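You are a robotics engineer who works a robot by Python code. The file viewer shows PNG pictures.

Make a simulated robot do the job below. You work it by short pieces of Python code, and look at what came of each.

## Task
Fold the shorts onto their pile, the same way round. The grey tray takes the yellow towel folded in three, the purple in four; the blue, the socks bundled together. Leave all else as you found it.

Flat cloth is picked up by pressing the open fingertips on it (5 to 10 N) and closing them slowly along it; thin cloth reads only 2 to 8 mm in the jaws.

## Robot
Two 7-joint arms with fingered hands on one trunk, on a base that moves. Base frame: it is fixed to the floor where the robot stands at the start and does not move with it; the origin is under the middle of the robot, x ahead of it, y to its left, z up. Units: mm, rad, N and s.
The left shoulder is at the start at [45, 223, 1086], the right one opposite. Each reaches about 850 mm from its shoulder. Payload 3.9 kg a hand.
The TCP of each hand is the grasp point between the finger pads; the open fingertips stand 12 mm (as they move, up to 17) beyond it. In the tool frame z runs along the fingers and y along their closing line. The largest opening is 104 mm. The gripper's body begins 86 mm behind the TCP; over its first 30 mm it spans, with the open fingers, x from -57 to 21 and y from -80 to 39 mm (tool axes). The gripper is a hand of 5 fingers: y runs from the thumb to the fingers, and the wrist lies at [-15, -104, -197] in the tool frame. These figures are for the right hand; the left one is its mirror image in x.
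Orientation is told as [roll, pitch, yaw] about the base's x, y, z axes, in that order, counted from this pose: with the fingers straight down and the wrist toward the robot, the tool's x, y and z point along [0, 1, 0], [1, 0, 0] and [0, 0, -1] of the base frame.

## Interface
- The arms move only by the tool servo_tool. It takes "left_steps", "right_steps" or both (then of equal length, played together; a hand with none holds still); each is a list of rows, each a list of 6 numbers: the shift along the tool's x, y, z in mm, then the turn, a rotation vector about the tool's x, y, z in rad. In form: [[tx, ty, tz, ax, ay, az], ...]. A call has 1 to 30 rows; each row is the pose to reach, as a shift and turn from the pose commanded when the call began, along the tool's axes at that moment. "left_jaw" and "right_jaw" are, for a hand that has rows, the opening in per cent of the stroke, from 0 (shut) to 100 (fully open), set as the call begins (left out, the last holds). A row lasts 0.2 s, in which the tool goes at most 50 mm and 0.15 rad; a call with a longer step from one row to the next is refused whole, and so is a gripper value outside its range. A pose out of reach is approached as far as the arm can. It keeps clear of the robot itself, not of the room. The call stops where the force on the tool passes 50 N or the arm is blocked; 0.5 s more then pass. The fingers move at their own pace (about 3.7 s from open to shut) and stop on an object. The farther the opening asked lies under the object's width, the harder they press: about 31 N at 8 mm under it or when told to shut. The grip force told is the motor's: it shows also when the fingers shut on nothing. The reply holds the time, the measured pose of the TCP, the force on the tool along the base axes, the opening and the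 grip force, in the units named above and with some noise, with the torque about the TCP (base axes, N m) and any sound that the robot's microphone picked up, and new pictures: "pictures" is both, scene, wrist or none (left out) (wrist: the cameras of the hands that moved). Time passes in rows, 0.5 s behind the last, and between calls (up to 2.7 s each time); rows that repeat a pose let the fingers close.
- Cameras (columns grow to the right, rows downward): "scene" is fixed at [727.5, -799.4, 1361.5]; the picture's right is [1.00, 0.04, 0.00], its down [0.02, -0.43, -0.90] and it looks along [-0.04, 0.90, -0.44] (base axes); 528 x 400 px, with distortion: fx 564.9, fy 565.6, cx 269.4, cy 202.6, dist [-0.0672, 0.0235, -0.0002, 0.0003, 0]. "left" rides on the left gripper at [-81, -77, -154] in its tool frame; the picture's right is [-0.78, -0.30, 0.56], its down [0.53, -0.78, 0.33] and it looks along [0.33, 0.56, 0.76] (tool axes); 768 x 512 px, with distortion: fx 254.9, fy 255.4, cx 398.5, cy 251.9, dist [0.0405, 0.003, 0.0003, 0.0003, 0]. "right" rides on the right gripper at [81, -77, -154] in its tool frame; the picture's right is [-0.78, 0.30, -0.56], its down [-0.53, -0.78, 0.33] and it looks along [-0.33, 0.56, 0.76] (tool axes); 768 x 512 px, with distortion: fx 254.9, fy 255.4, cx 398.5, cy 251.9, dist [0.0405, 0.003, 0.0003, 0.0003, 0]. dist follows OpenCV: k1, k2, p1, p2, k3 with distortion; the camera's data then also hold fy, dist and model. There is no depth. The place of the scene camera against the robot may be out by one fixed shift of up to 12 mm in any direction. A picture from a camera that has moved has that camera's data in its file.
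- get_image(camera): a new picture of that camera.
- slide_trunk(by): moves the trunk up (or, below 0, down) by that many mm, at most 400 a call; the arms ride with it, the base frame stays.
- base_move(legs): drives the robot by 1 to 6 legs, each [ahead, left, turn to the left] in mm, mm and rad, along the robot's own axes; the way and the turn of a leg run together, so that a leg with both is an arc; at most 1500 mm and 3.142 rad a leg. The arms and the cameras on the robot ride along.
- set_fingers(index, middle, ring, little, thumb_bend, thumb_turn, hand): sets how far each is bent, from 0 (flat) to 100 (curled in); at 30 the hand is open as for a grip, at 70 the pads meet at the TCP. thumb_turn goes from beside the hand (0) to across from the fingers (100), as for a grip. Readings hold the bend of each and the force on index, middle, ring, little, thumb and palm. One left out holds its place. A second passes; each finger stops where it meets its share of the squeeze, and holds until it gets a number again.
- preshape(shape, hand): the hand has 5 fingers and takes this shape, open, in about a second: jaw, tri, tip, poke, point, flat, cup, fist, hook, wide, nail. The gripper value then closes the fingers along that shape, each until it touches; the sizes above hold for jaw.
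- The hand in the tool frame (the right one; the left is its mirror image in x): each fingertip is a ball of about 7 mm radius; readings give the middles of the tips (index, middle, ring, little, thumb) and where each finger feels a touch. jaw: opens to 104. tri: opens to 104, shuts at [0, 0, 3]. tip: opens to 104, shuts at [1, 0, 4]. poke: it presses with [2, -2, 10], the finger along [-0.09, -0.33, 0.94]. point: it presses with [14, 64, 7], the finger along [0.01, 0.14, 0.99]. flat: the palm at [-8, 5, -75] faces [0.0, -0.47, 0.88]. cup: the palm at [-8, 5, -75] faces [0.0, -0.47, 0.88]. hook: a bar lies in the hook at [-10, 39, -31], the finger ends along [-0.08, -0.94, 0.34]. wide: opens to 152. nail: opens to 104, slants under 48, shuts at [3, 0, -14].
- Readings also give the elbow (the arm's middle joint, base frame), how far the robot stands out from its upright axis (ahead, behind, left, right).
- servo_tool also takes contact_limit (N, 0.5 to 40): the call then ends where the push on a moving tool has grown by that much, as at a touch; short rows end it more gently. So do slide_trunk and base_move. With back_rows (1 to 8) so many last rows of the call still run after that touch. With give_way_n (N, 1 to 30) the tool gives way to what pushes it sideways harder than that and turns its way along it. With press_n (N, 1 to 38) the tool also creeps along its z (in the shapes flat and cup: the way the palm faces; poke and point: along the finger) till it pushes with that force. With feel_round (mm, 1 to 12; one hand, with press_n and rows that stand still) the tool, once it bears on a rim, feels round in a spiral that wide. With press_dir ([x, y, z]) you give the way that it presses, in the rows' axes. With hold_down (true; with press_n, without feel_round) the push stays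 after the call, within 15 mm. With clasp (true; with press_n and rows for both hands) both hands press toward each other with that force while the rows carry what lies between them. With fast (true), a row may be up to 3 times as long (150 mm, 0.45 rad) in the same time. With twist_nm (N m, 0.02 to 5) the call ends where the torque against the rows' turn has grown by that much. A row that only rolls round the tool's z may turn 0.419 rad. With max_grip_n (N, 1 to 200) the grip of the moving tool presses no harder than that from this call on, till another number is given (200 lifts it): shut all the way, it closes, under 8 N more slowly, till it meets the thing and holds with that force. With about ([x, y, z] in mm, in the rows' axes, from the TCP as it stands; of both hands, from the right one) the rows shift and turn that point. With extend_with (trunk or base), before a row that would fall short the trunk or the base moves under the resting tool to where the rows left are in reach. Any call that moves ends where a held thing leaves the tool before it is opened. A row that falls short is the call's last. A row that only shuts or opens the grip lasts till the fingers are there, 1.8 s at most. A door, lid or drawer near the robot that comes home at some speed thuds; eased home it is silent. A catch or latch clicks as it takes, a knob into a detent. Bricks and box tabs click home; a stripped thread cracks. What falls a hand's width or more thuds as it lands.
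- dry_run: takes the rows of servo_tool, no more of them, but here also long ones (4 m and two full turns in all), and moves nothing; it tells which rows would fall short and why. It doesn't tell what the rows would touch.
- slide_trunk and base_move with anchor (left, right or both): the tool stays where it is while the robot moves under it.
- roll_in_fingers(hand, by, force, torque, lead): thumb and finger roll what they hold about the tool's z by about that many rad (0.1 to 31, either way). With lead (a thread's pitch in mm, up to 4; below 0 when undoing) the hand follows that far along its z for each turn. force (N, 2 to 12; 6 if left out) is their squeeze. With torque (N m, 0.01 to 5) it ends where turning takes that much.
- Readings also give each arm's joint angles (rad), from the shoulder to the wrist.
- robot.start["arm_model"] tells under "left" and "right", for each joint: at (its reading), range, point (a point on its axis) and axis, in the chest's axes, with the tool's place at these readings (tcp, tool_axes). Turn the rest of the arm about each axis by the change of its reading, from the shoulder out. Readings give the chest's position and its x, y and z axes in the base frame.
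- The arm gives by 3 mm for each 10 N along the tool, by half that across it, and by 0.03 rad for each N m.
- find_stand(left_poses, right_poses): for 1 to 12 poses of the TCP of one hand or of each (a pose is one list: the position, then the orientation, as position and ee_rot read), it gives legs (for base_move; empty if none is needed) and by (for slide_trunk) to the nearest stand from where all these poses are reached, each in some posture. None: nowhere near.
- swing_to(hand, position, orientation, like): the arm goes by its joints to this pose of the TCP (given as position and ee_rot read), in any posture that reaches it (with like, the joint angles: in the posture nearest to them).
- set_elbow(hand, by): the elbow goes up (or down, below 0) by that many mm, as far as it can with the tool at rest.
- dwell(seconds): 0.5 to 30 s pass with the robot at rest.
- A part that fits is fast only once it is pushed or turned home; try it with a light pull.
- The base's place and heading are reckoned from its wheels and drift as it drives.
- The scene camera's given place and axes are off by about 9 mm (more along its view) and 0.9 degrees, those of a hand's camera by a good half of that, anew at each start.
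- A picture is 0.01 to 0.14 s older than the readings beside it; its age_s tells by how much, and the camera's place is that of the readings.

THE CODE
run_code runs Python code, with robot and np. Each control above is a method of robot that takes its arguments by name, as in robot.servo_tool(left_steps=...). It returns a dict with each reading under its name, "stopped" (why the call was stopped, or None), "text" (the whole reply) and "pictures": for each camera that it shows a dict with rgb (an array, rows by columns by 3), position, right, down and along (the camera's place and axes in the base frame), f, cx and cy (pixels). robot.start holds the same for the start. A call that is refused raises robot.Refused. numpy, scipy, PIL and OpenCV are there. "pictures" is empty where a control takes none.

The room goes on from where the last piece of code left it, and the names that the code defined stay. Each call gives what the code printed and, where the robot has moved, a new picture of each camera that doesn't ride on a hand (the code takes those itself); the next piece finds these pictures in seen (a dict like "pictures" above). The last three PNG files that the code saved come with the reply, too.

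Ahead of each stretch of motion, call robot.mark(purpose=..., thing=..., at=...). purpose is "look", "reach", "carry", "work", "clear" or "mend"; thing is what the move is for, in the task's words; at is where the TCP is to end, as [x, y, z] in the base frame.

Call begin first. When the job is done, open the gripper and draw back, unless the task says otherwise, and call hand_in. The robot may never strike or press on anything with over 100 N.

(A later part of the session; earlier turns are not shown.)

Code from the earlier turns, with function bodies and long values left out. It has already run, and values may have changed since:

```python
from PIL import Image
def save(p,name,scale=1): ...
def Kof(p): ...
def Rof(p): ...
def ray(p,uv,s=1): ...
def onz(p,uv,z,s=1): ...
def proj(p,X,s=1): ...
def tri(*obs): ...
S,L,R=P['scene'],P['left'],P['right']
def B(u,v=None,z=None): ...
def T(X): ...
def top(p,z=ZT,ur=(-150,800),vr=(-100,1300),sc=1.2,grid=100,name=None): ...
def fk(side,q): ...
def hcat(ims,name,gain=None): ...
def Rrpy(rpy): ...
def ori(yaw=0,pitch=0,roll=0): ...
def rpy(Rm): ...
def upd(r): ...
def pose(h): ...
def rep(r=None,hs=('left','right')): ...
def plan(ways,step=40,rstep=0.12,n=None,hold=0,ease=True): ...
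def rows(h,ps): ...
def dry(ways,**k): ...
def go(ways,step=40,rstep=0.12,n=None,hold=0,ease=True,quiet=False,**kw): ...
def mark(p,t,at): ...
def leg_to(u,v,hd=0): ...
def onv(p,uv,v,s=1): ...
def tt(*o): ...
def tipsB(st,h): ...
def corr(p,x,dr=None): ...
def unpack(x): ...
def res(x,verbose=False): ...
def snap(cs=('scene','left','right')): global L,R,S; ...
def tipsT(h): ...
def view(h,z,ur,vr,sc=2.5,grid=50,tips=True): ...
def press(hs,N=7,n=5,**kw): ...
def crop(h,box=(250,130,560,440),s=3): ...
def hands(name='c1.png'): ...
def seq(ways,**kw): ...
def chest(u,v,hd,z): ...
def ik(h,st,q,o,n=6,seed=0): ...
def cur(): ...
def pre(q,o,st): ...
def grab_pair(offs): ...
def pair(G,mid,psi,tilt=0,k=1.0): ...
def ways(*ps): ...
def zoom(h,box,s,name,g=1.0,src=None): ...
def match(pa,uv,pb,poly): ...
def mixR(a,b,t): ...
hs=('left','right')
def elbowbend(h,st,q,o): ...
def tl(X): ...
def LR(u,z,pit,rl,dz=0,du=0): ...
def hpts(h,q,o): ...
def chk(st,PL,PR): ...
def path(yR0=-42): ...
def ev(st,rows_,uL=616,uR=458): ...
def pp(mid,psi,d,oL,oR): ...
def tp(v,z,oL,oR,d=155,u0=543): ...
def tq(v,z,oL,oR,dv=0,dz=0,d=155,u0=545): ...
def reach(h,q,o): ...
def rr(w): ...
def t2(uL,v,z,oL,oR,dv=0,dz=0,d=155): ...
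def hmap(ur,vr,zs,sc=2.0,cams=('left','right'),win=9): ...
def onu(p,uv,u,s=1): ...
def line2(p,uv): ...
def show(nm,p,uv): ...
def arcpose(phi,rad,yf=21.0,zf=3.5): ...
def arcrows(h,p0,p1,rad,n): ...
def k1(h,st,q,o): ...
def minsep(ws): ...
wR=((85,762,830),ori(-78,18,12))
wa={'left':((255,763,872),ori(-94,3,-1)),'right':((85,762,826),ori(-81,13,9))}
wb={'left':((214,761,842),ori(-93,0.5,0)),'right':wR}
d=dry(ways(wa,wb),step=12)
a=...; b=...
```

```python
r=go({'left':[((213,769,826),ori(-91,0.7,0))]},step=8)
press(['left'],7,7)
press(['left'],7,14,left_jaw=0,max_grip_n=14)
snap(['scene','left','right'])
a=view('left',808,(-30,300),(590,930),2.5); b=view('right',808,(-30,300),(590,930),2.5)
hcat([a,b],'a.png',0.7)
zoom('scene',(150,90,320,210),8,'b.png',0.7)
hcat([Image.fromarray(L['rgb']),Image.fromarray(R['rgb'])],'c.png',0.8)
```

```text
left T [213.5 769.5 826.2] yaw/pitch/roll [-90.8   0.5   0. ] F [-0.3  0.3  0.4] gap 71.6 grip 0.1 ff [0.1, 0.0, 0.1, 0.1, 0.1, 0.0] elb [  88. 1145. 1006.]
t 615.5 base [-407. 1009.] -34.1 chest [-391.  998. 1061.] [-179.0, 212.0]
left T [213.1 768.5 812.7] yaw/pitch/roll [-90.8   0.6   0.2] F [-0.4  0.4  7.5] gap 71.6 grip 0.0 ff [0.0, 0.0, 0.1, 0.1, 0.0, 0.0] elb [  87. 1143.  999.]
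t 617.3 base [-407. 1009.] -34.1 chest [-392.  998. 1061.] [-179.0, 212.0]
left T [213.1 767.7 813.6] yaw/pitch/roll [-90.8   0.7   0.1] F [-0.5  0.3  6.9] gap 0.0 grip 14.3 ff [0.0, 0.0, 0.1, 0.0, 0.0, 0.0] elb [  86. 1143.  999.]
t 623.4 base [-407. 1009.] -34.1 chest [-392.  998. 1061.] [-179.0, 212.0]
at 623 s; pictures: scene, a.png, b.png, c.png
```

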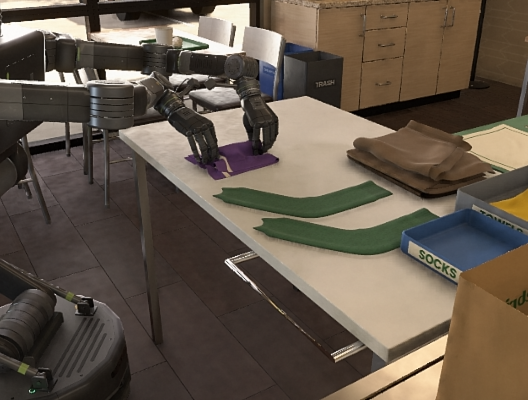

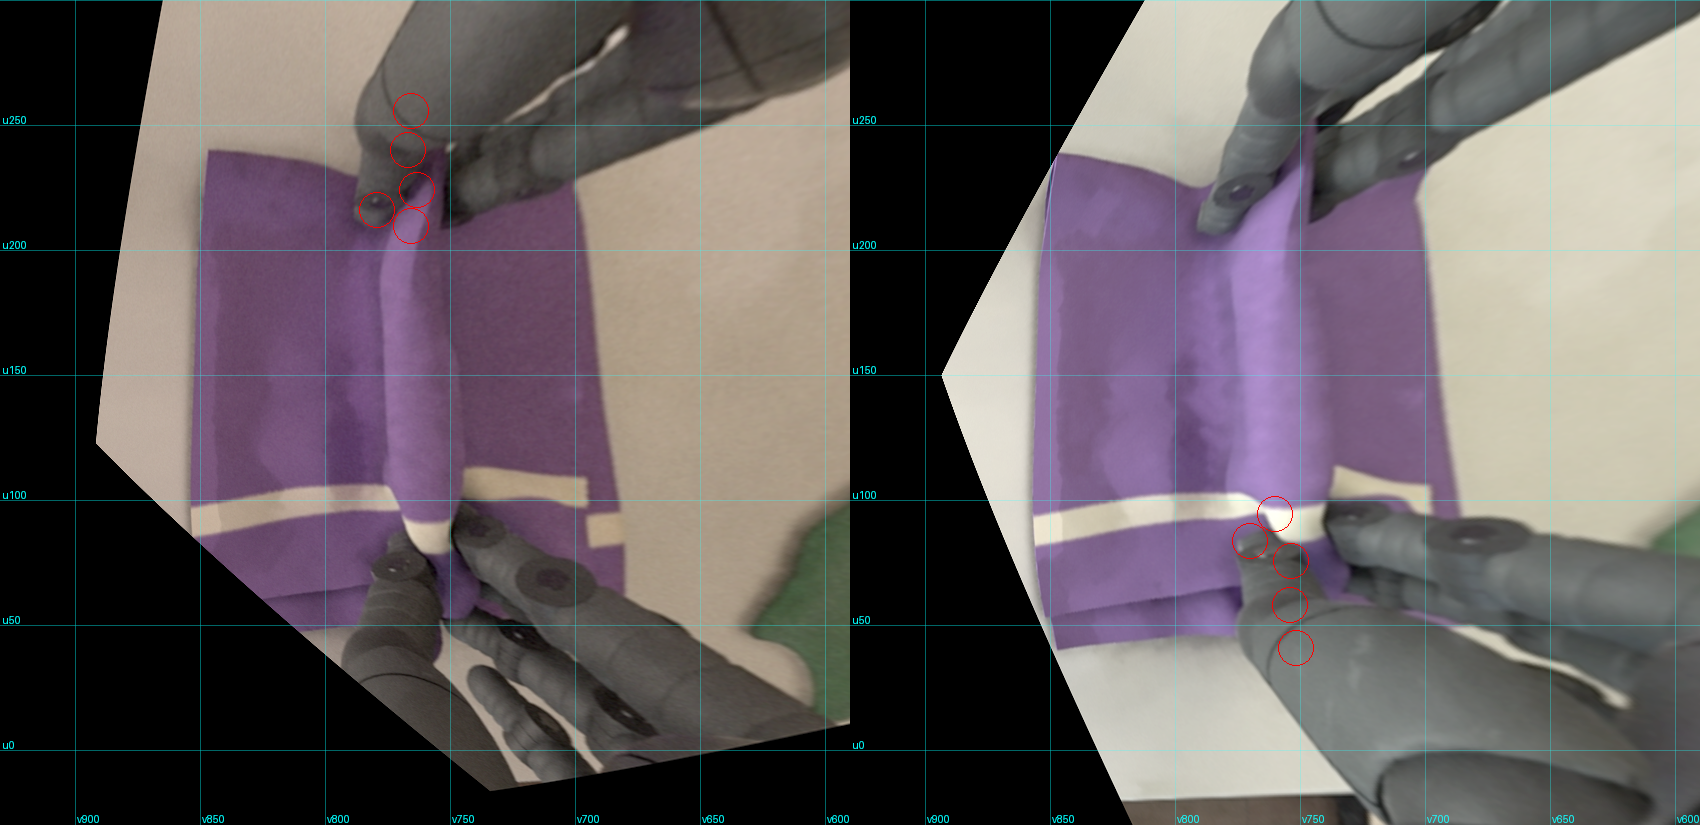

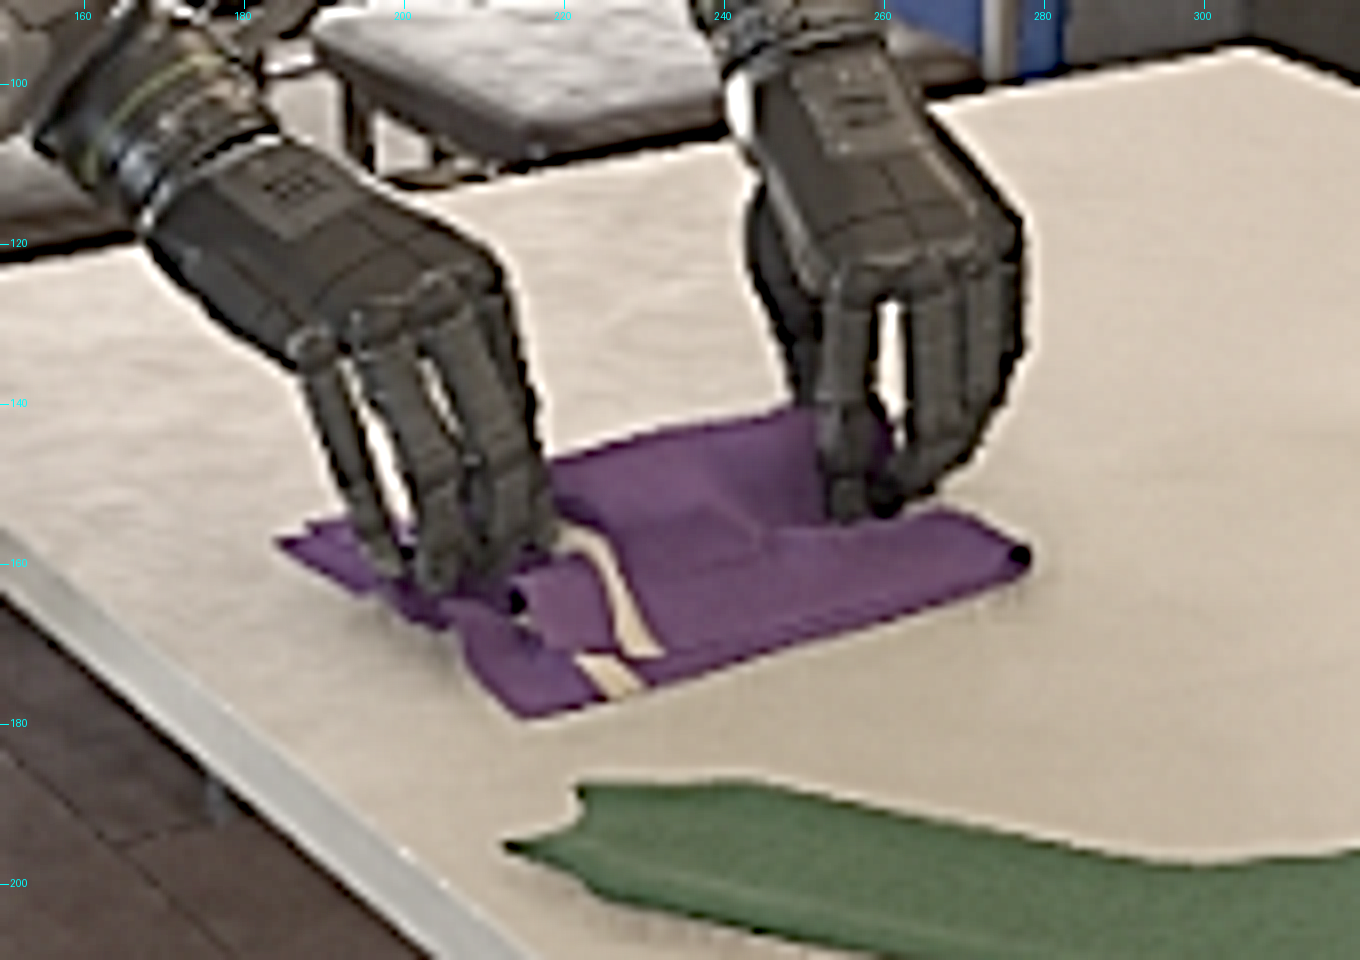

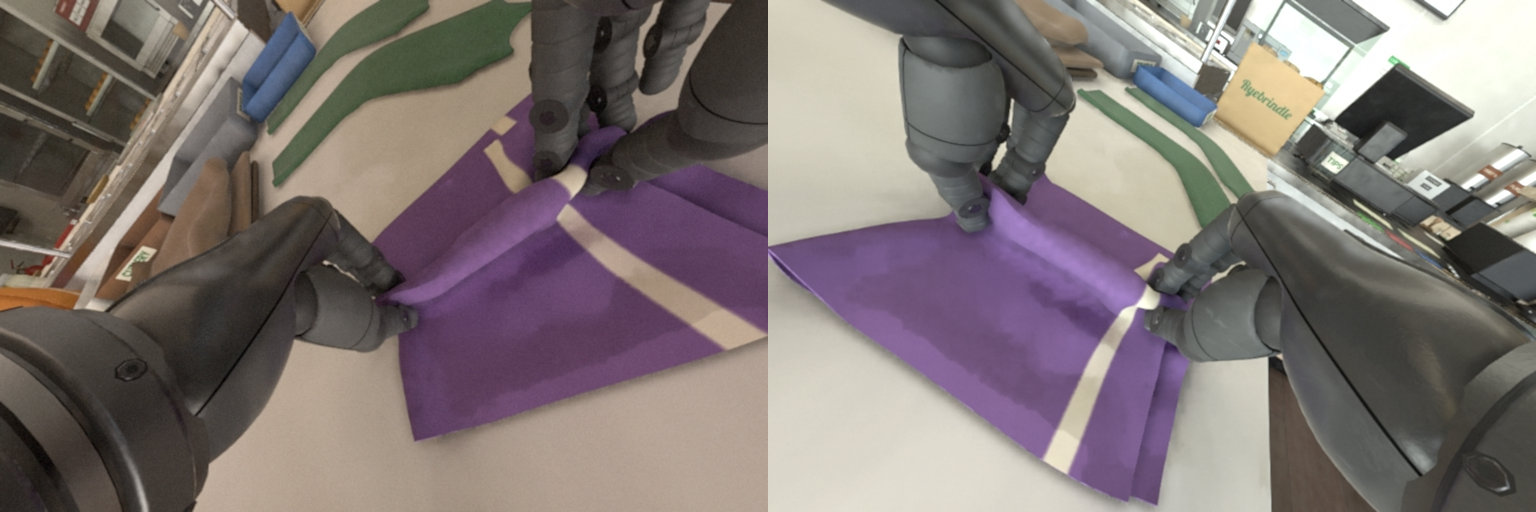

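```python
mark('carry','purple towel',(548,300,990))
wa={'left':((213,766,870),ori(-91,2,0)),'right':((84,762,872),ori(-78,18,12))}
wb={'left':((216,772,945),ori(-90,4,0)),'right':((86,768,945),ori(-76,20,12))}
print(minsep([wa,wb]))
r=go(ways(wa,wb),step=13)
snap(['scene','left','right'])
zoom('scene',(150,40,320,190),8,'b.png',0.7)
hcat([Image.fromarray(L['rgb']),Image.fromarray(R['rgb'])],'c.png',0.8)
```

```text
(54, 547, 502)
left T [216.3 772.6 940.6] yaw/pitch/roll [-89.7   3.8  -0.4] F [-0.2 -0.1  0. ] gap 0.0 grip 13.9 ff [0.0, 0.0, 0.0, 0.0, 0.1, 0.0] elb [  91. 1149. 1054.]
right T [ 86.2 768.6 944.1] yaw/pitch/roll [-75.7  20.1  11.6] F [-0.6 -0.3 -0.3] gap 0.0 grip 13.6 ff [0.1, 0.0, 0.1, 0.0, 0.0, 0.1] elb [-187.  668. 1102.]
t 626.5 base [-407. 1009.] -34.1 chest [-391.  998. 1062.] [-179.0, 212.0]
at 627 s; pictures: scene, b.png, c.png
```

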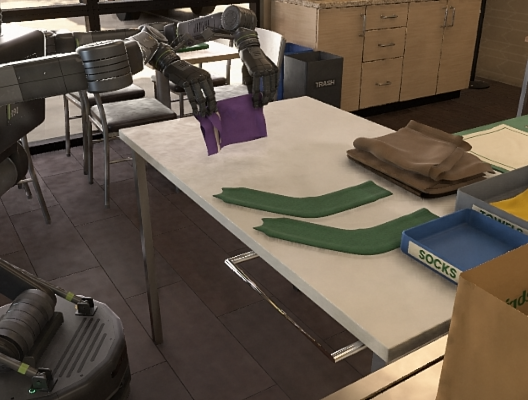

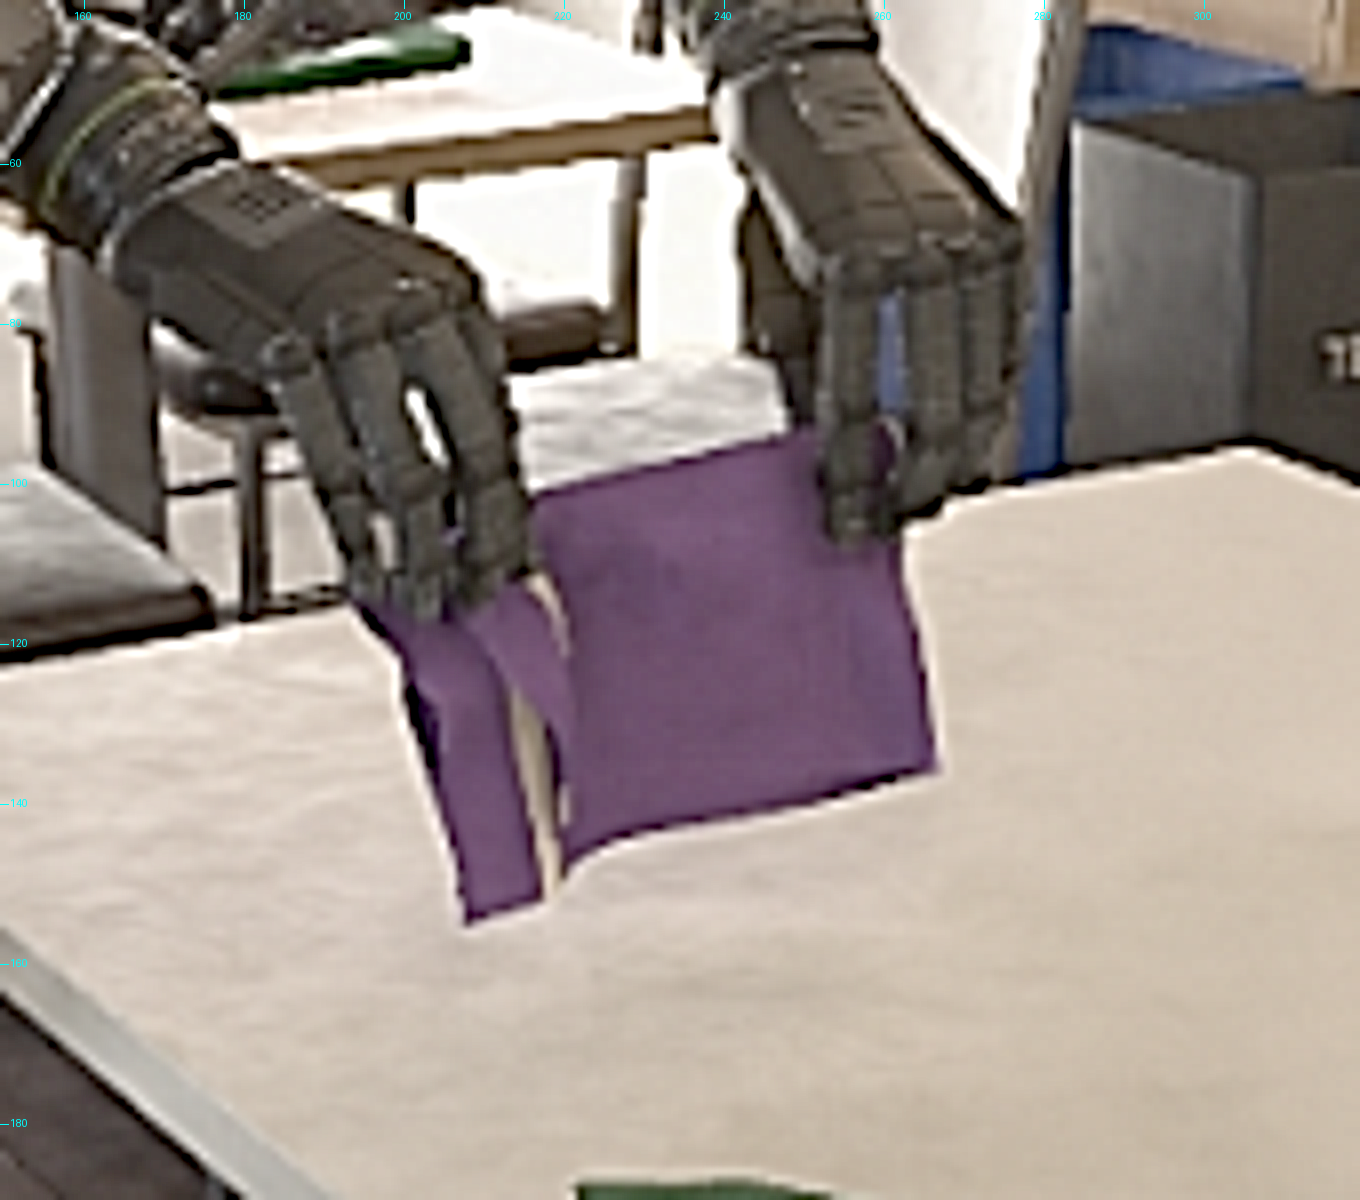

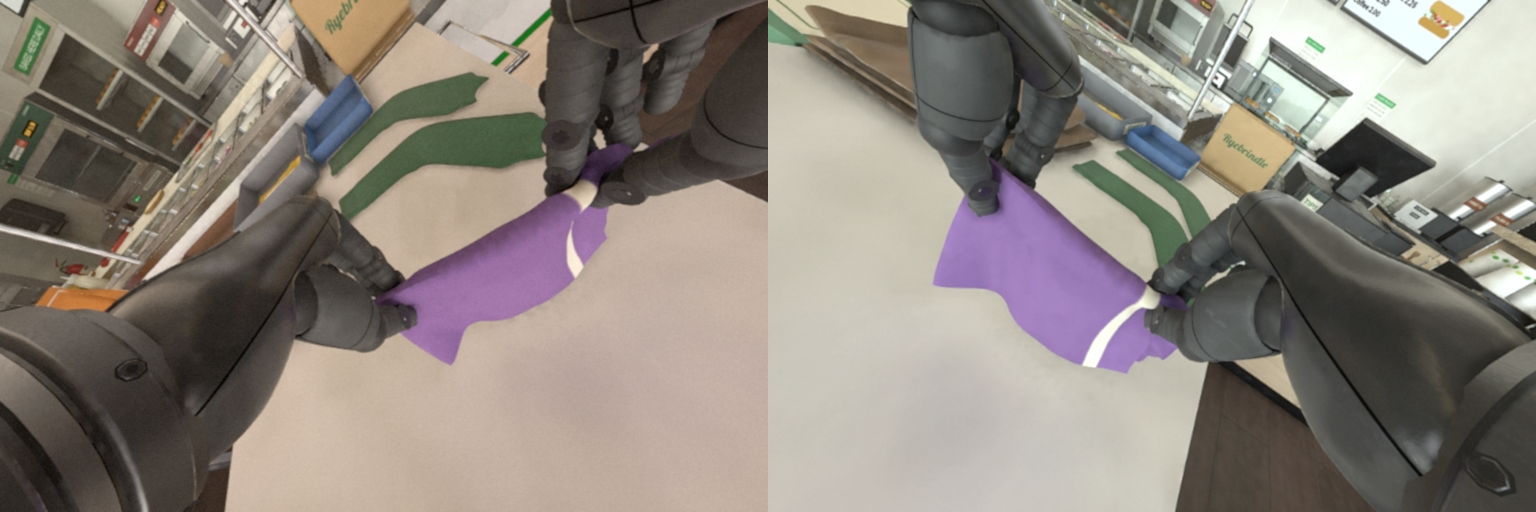

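```python
stT=(-138,420,-34.5,1061)
PL=((612,105,1000),ori(-86,26,5));PR=((482,100,1000),ori(-68,32,12))
chk(stT,PL,PR)
chk(stT,((612,92,905),ori(-85,32,7)),((482,87,905),ori(-66,34,13)))
chk(stT,((614,168,835),ori(-86,22,3)),((484,163,837),ori(-68,26,10)))
wp={'left':pre(*PL,stT),'right':pre(*PR,stT)};print(wp['left'][0],wp['right'][0],minsep([wp]))
d=dry(ways(wp),step=15)
```

```text
reach 639 584 ik (5.0, 0.1, 4) (0.0, 0.15, 2) elb [ 323.  425. 1094.] [  91.  113. 1102.] near 50 ('cam', 'cam') Llit [ 654.  104. 1019.] [ 659.   94. 1062.] Rlit [ 444.   75. 1009.] [ 434.   63. 1050.] th [ 604.  160. 1023.] [ 452.  150. 1016.]
reach 626 574 ik (0.0, 0.35, 4) (0.0, 0.22, 2) elb [ 331.  447. 1004.] [  85.   92. 1020.] near 52 ('cam', 'cam') Llit [653.  95. 926.] [657.  89. 969.] Rlit [445.  61. 913.] [434.  49. 954.] th [602. 149. 922.] [449. 136. 919.]
reach 625 608 ik (0.0, 0.37, 4) (4.8, 0.0, 2) elb [340. 482. 985.] [ 99. 164. 994.] near 45 ('cam', 'cam') Llit [657. 165. 853.] [663. 152. 894.] Rlit [446. 138. 846.] [439. 123. 887.] th [608. 222. 862.] [456. 211. 859.]
(np.float64(345.34295878693774), np.float64(698.8148614475748), np.float64(1000.0)) (np.float64(215.37610089638713), np.float64(693.0169437129551), np.float64(1000.0)) (50, 636, 582)
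13 rows: left hand would fall short: row 13 (row 13: the arm is stretched; short by 6.0 mm and 0.017 rad; the last pose is in reach with the trunk moved by -50.0 mm; with extend_with the robot looks for a place from which the rows are in reach)
at 627 s; pictures: scene
```

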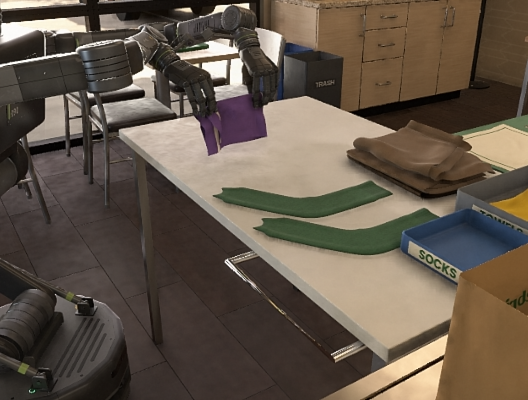

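```python
def ck(st,PL,PR):
    a,b=hpts('left',*PL),hpts('right',*PR)
    dm=min((np.linalg.norm(a[i]-b[j]),i,j) for i in a for j in b)
    print(k1('left',st,*PL),k1('right',st,*PR),round(dm[0]),dm[1:],(a['cam']-b['cam']).round())
for stT in [(-138,428,-34,1061),(-136,440,-35,1061)]:
    print(stT)
    ck(stT,((610,130,1000),ori(-86,34,4)),((480,125,1000),ori(-64,22,12)))
    ck(stT,((612,88,905),ori(-84,40,6)),((482,83,905),ori(-64,26,13)))
    ck(stT,((613,168,835),ori(-86,30,3)),((483,163,837),ori(-64,16,11)))
```

```text
(-138, 428, -34, 1061)
(624, 0.0, 0.41, 4) (582, 0.0, 0.19, 2) 65 ('cam', 'cam') [ 45.   4. -47.]
(629, 0.1, 0.29, 4) (571, 0.0, 0.29, 2) 69 ('cam', 'cam') [ 41.  -2. -56.]
(625, 0.0, 0.39, 4) (594, 0.0, 0.1, 2) 64 ('cam', 'cam') [ 39.  10. -50.]
(-136, 440, -35, 1061)
(623, 0.0, 0.41, 4) (583, 0.0, 0.19, 2) 65 ('cam', 'cam') [ 45.   4. -47.]
(629, 0.1, 0.29, 4) (573, 0.0, 0.29, 2) 69 ('cam', 'cam') [ 41.  -2. -56.]
(624, 0.0, 0.41, 4) (595, 0.0, 0.1, 2) 64 ('cam', 'cam') [ 39.  10. -50.]
at 627 s; pictures: none, as the robot has not moved
```

```python
stT=(-135,425,-35,1061)
PL=((605,135,1000),ori(-86,34,4));PR=((475,130,1000),ori(-64,22,12))
wp={'left':pre(*PL,stT),'right':pre(*PR,stT)}
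wm={'left':((270,752,985),ori(-89,16,0)),'right':((140,747,986),ori(-62,21,14))}
print(wp['left'][0],wp['right'][0],minsep([wm,wp]))
d=dry(ways(wm,wp),step=15)
if 'every row' in d['text'] and minsep([wm,wp])[0]>=50:
    mark('carry','purple towel',(540,132,1000))
    r=go(ways(wm,wp),step=14,rstep=0.07)
    snap(['scene','left','right'])
    zoom('scene',(200,20,370,170),8,'b.png',0.7)
    hcat([Image.fromarray(L['rgb']),Image.fromarray(R['rgb'])],'c.png',0.8)
```

```text
(np.float64(337.6524462462944), np.float64(730.2369234320666), np.float64(1000.0)) (np.float64(207.74113283037934), np.float64(723.3050660653945), np.float64(1000.0)) (60, 606, 576)
12 rows: every row is in reach
left T [ 336.5  729.4 1000.9] yaw/pitch/roll [-85.5  34.1   4.5] F [ 0.2 -0.5  0.3] gap 0.0 grip 14.0 ff [0.1, 0.0, 0.1, 0.0, 0.0, 0.0] elb [  87. 1108. 1030.]
right T [ 207.9  723.  1001. ] yaw/pitch/roll [-63.3  21.9  12.5] F [-0.6 -0.3 -0.2] gap 0.0 grip 14.2 ff [0.1, 0.1, 0.0, 0.1, 0.1, 0.0] elb [-182.  689. 1120.]
t 630.4 base [-407. 1009.] -34.1 chest [-390.  998. 1061.] [-179.0, 212.0]
at 631 s; pictures: scene, b.png, c.png
```

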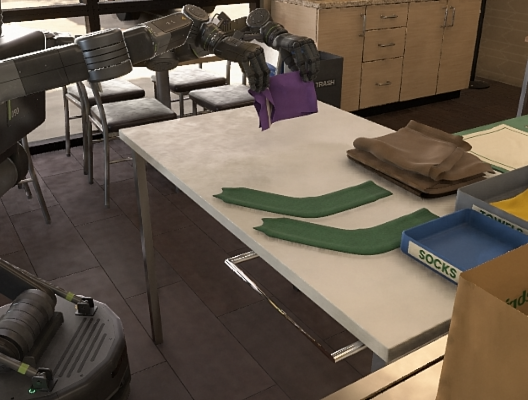

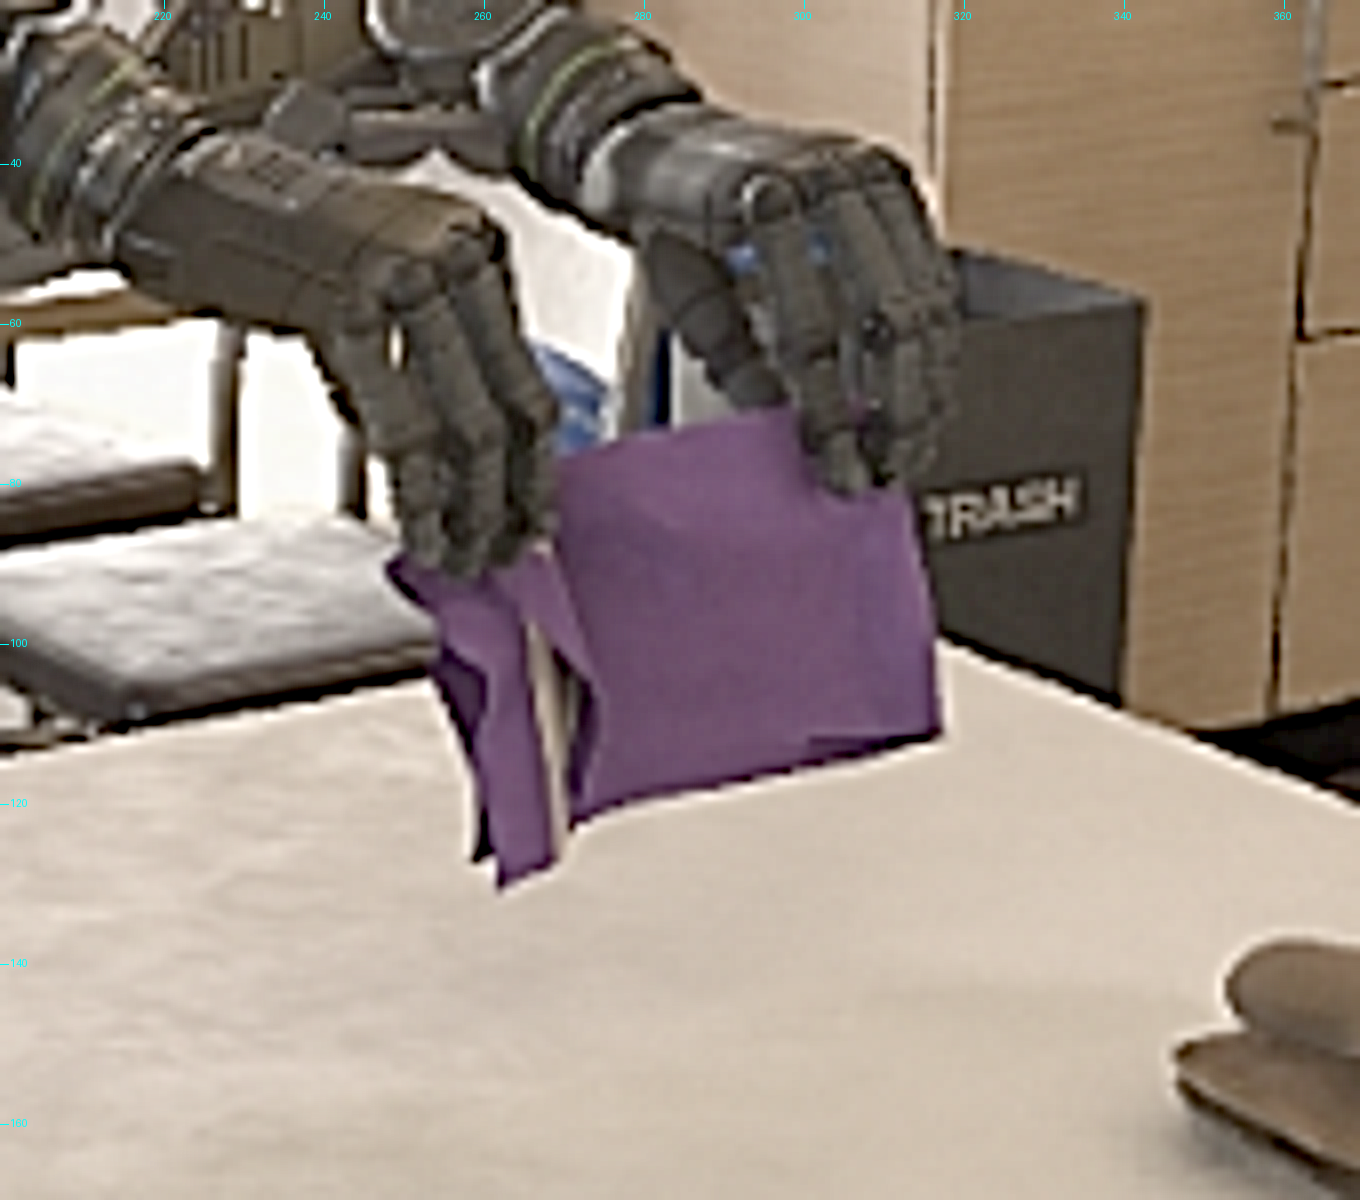

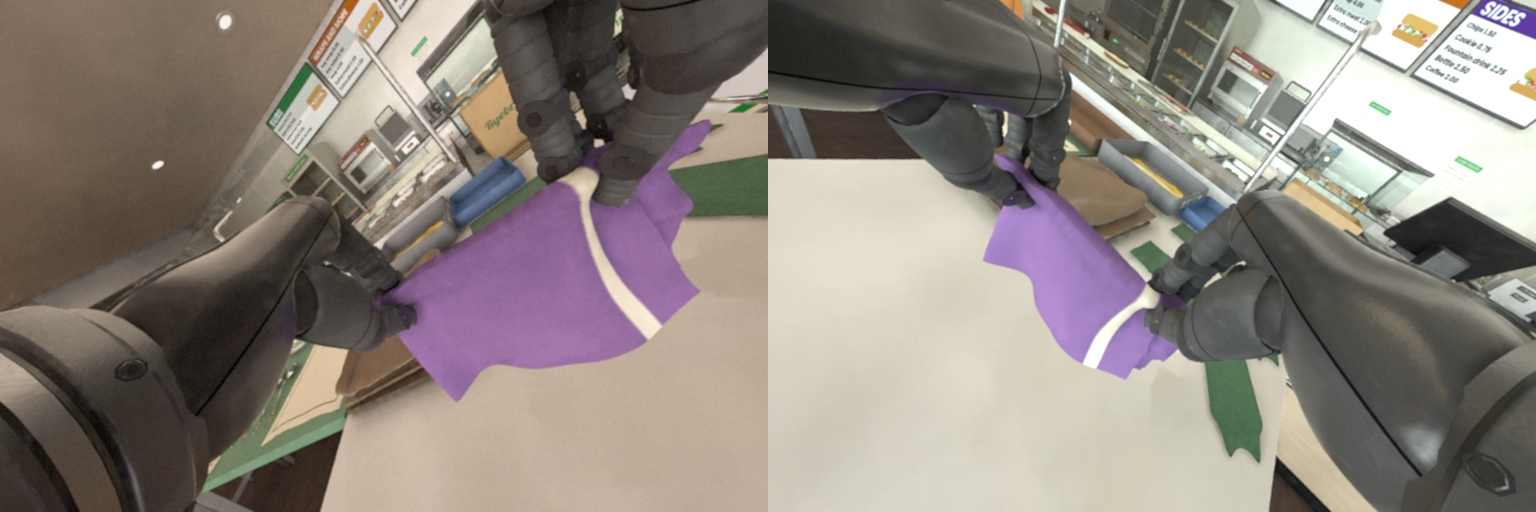

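```python
for nm,a,b in [('far corner',(458,401),(216,261)),('dip',(490,365),(262,277)),('stripe end',(654,334),(322,366)),('near corner',(699,292),(358,379)),('ridge far',(378,300),(228,155))]:
    print(nm,tt((L,a,1),(R,b,1)))
print(match(L,(560,368),R,[(262,277),(268,305),(285,335),(305,355),(322,366)]))
for nm,uv,u in [('finger far corner',(317,111),362),('finger stripe end',(269,127),215),('finger near corner',(262,130.5),180),('thumb near corner',(259,127),175)]:
    print(nm,[onu(S,uv,x).round() for x in (u-12,u,u+12)])
print(proj(S,[pose('left')[0],pose('right')[0]]))
```

```text
far corner (array([356.4, 751.3, 909.3]), [1.1, 1.1])
dip (array([330.8, 722.1, 897.3]), [1.4, 1.4])
stripe end (array([225. , 726.4, 881.7]), [1.0, 1.0])
near corner (array([192.7, 711. , 885.7]), [0.7, 0.7])
ridge far (array([ 321.1,  770.5, 1032.3]), [3.6, 3.6])
(array([283.2, 736.1, 890.2]), [0.2, 0.2])
finger far corner [array([350., 658., 928.]), array([362., 673., 922.]), array([374., 689., 916.])]
finger stripe end [array([203., 654., 912.]), array([215., 673., 904.]), array([227., 692., 897.])]
finger near corner [array([168., 629., 916.]), array([180., 649., 909.]), array([192., 668., 901.])]
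thumb near corner [array([163., 635., 924.]), array([175., 655., 917.]), array([187., 674., 909.])]
[[297.456  77.432]
 [255.983  84.376]]
at 631 s; pictures: none, as the robot has not moved
```

```python
r=upd(robot.base_move(legs=[leg_to(-138,425,-35)]));rep(r)
for l in r['text'].split('\n'):
    if ':' not in l or any(w in l for w in('short','sound','hear')): print('  >',l)
snap(['scene','left','right'])
hcat([Image.fromarray(L['rgb']),Image.fromarray(R['rgb'])],'c.png',0.8)
a=view('left',812,(360,740),(0,320),2.5,tips=False); b=view('right',812,(360,740),(0,320),2.5,tips=False)
hcat([a,b],'a.png',0.7)
```

```text
left T [ 596.7  146.4 1000.7] yaw/pitch/roll [-85.7  34.1   4.5] F [ 0.3 -0.3  0.1] gap 0.0 grip 14.4 ff [0.0, 0.1, 0.1, 0.0, 0.0, 0.0] elb [ 347.  525. 1030.]
right T [ 467.4  140.  1001.1] yaw/pitch/roll [-63.3  21.9  12.5] F [-0.4 -0.4  0. ] gap 0.0 grip 13.9 ff [0.0, 0.0, 0.1, 0.1, 0.0, 0.0] elb [  78.  107. 1120.]
t 634.9 base [-146.  430.] -34.2 chest [-130.  416. 1061.] [-179.0, 213.0]
at 635 s; pictures: scene, c.png, a.png
```

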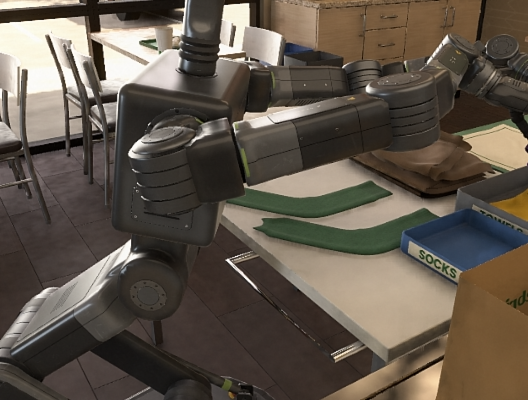

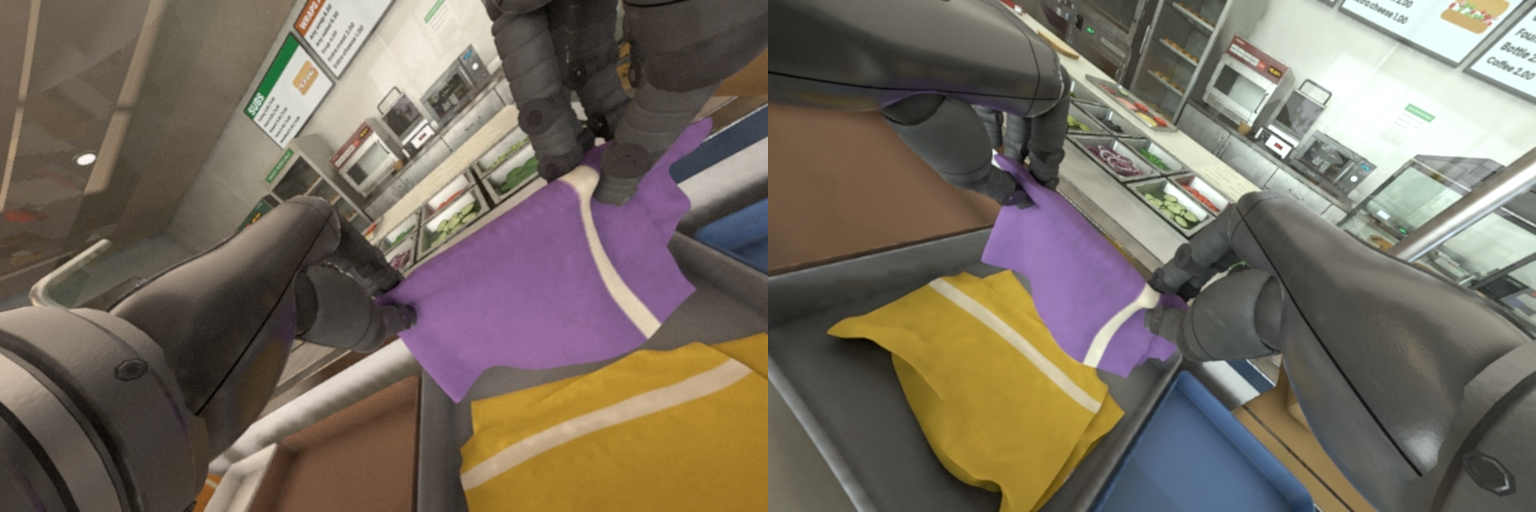

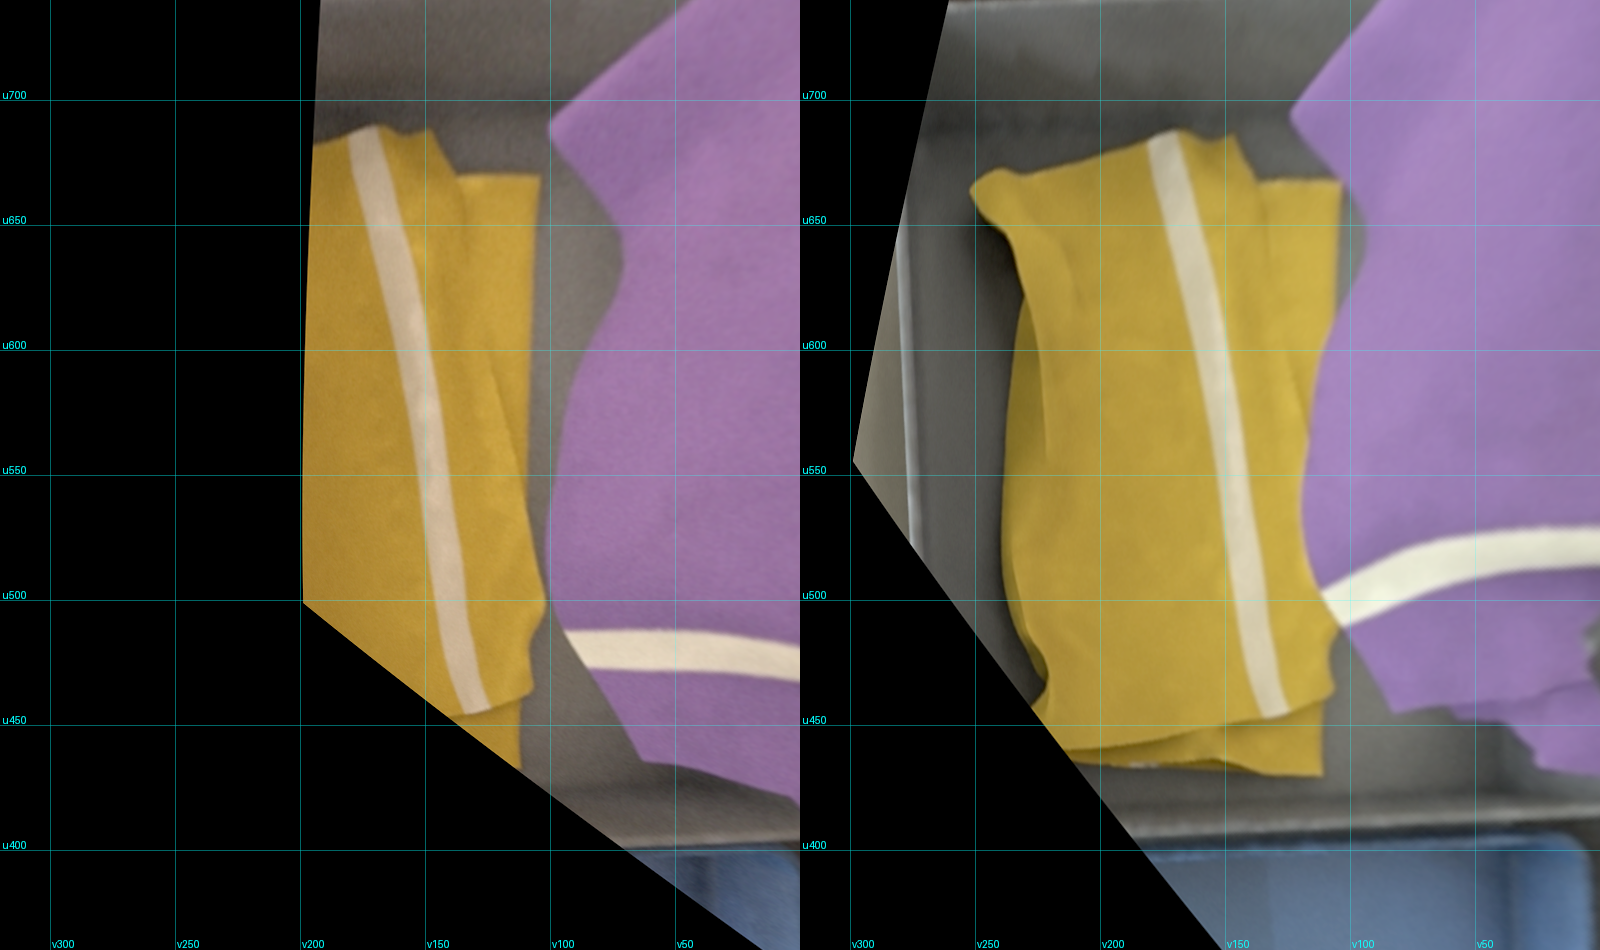

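```python
def t3(uL,v,z,oL,oR,dv=-4,dz=0): return t2(uL,v,z,oL,oR,dv,dz,129.5)
WP=[t3(599,106,962,(-83,39,6),(-62,24,13)),t3(600,94,926,(-82,41,8),(-62,26,14)),t3(604,117,905,(-83,38,6),(-62,24,13)),t3(608,143,888,(-84,33,5),(-62,20,13)),
    t3(611,167,872,(-85,28,4),(-61,15,12)),t3(613,186,859,(-85,24,3),(-60,11,12)),t3(614,199,850,(-85,21,3),(-60,8,12),-4,2)]
for w in WP: print(rr(w))
d=dry(ways(*WP),step=10)
```

```text
(605, 562, 72, ('cam', 'cam'))
(603, 557, 73, ('cam', 'cam'))
(608, 567, 70, ('cam', 'cam'))
(611, 577, 67, ('cam', 'cam'))
(615, 588, 64, ('cam', 'cam'))
(618, 595, 62, ('cam', 'cam'))
(617, 600, 61, ('cam', 'cam'))
25 rows: every row is in reach
at 635 s; pictures: scene
```

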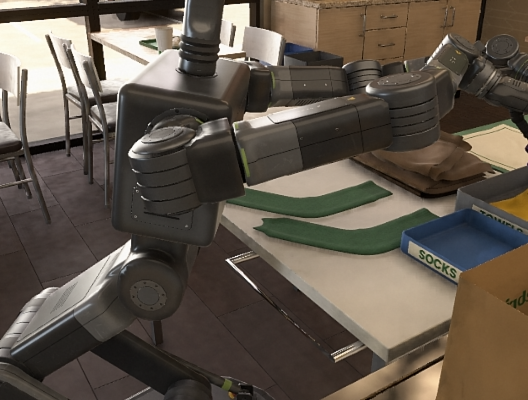

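```python
WP=[t3(610,106,962,(-83,39,6),(-62,24,13)),t3(613,95,926,(-82,41,8),(-62,26,14)),t3(616,117,905,(-83,38,6),(-62,24,13)),t3(618,143,888,(-84,33,5),(-62,20,13)),
    t3(620,167,872,(-85,28,4),(-61,15,12)),t3(621,186,859,(-85,24,4),(-60,11,12)),t3(621,199,850,(-85,21,3),(-60,8,12),-4,2)]
print([rr(w)[:3] for w in WP])
d=dry(ways(*WP),step=10)
if 'every row' in d['text']:
    mark('work','purple towel',(556,197,851))
    r=seq({h:[(*w[h],n) for w,n in zip(WP[:4],(5,5,4,4))] for h in hs})
    snap(['scene','left','right'])
    hcat([Image.fromarray(L['rgb']),Image.fromarray(R['rgb'])],'c.png',0.8)
    a=view('left',812,(360,740),(0,320),2.5,tips=False); b=view('right',812,(360,740),(0,320),2.5,tips=False)
    hcat([a,b],'a.png',0.7)
```

```text
[(615, 573, 72), (614, 570, 73), (619, 579, 70), (620, 587, 67), (624, 597, 64), (622, 602, 61), (624, 607, 61)]
25 rows: every row is in reach
left T [618.1 142.1 887.3] yaw/pitch/roll [-83.8  32.9   4.7] F [ 0.2 -0.5  0.6] gap 0.0 grip 14.3 ff [0.0, 0.1, 0.1, 0.0, 0.1, 0.0] elb [335. 497. 988.]
right T [489.1 138.6 888.2] yaw/pitch/roll [-61.9  19.9  13.1] F [-0.5 -0.4  0.1] gap 0.0 grip 13.6 ff [0.0, 0.0, 0.0, 0.1, 0.0, 0.1] elb [  88.  116. 1046.]
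t 639.2 base [-146.  430.] -34.2 chest [-130.  416. 1061.] [-179.0, 213.0]
at 639 s; pictures: scene, c.png, a.png
```

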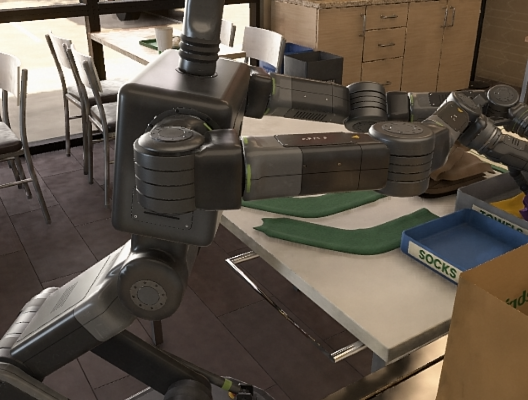

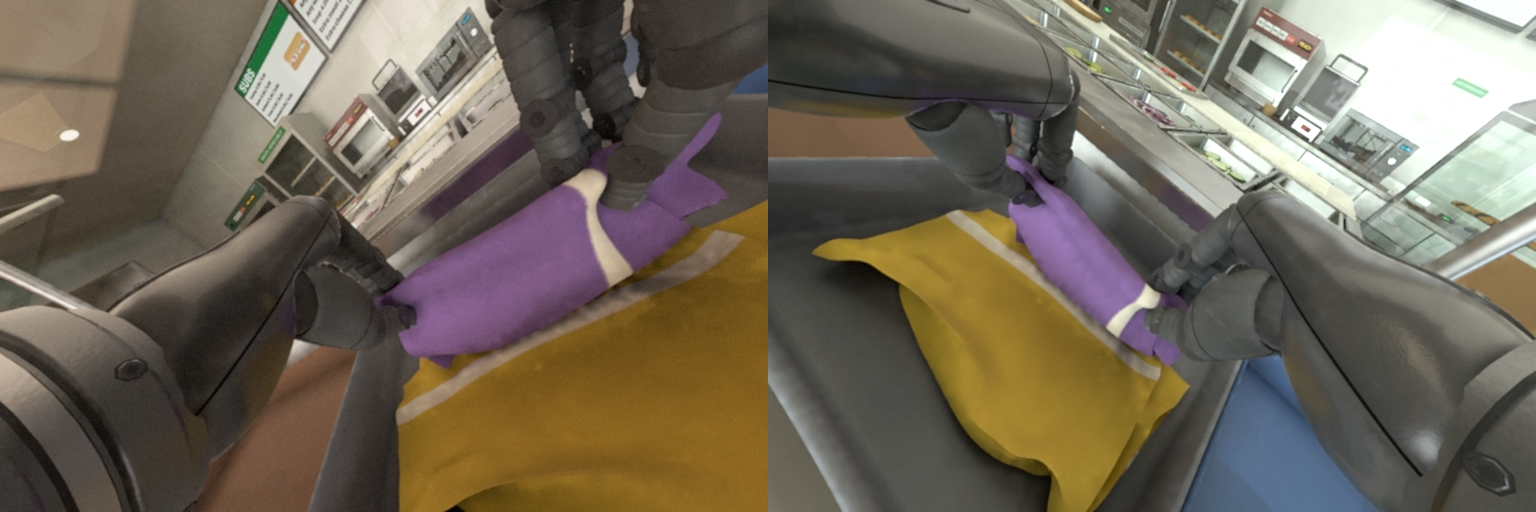

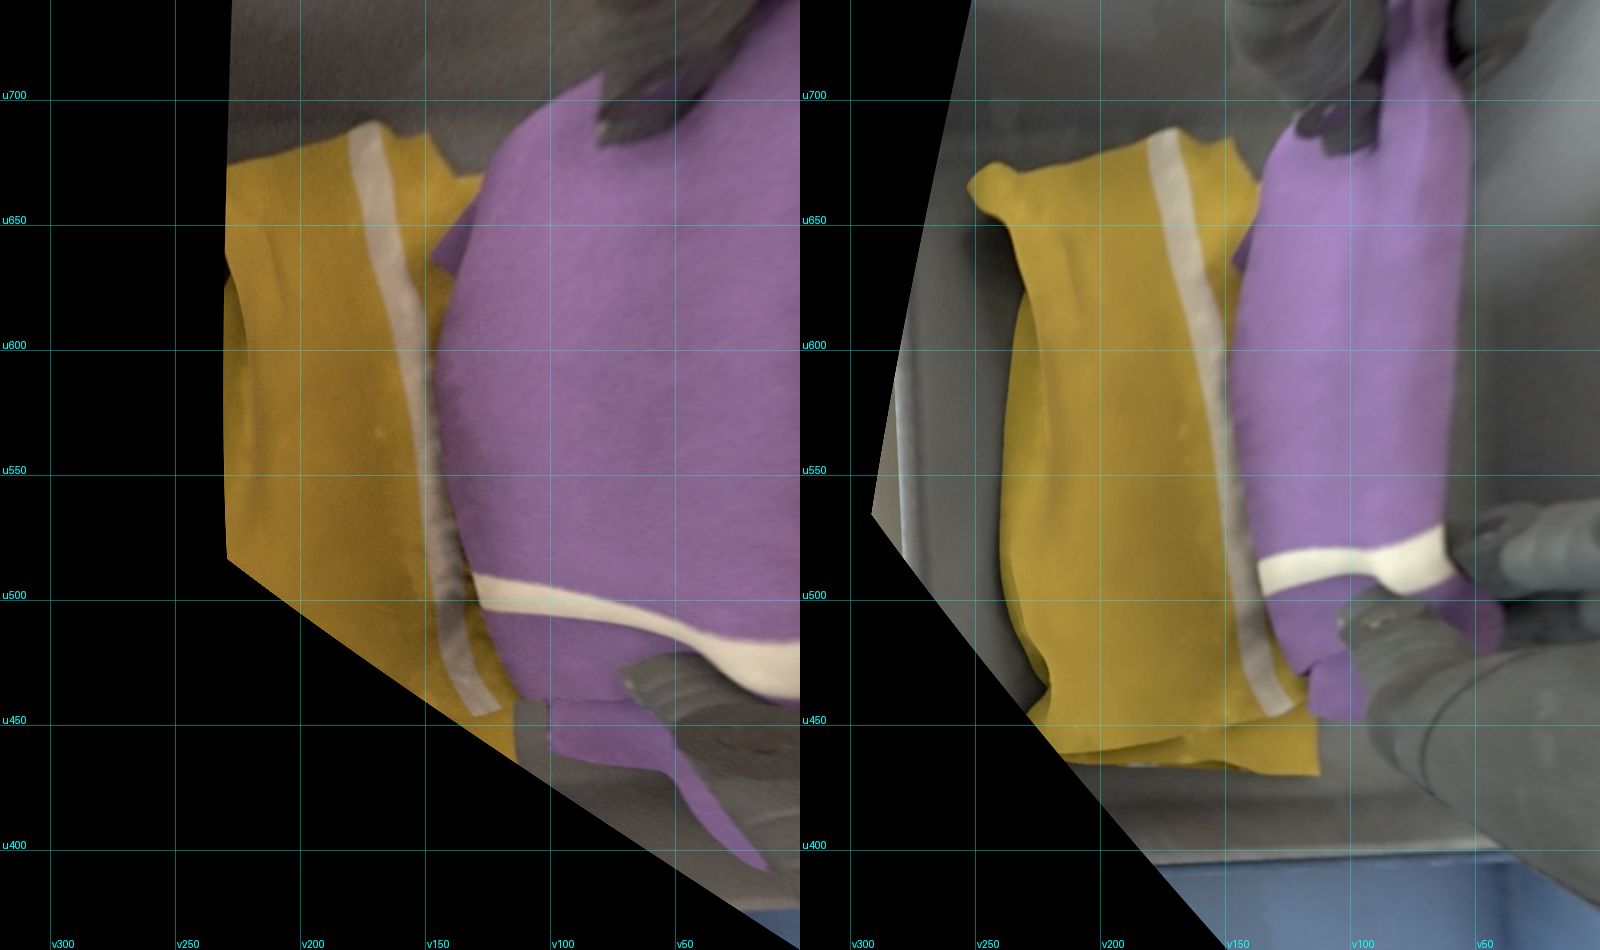

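```python
WQ=[t3(620,170,886,(-85,28,4),(-61,15,12),-4,-6),t3(621,192,877,(-85,24,4),(-60,11,12),-5,-8)]
r=seq({h:[(*w[h],n) for w,n in zip(WQ,(4,4))] for h in hs})
snap(['scene','left','right'])
hcat([Image.fromarray(L['rgb']),Image.fromarray(R['rgb'])],'c.png',0.8)
a=view('left',820,(360,740),(0,320),2.5,tips=False); b=view('right',820,(360,740),(0,320),2.5,tips=False)
hcat([a,b],'a.png',0.7)
zoom('scene',(440,130,528,250),8,'b.png',0.7)
```

```text
left T [621.2 192.7 877.5] yaw/pitch/roll [-85.3  24.2   4.3] F [ 0.2 -0.4  0.4] gap 0.0 grip 14.1 ff [0.0, 0.0, 0.1, 0.0, 0.0, 0.1] elb [342. 522. 996.]
right T [490.4 186.3 868.5] yaw/pitch/roll [-60.   11.   11.9] F [-0.2 -0.3 -0.1] gap 0.0 grip 14.0 ff [0.0, 0.0, 0.0, 0.0, 0.1, 0.0] elb [  95.  149. 1042.]
t 642.0 base [-146.  430.] -34.2 chest [-130.  416. 1060.] [-179.0, 213.0]
at 642 s; pictures: scene, c.png, a.png, b.png
```

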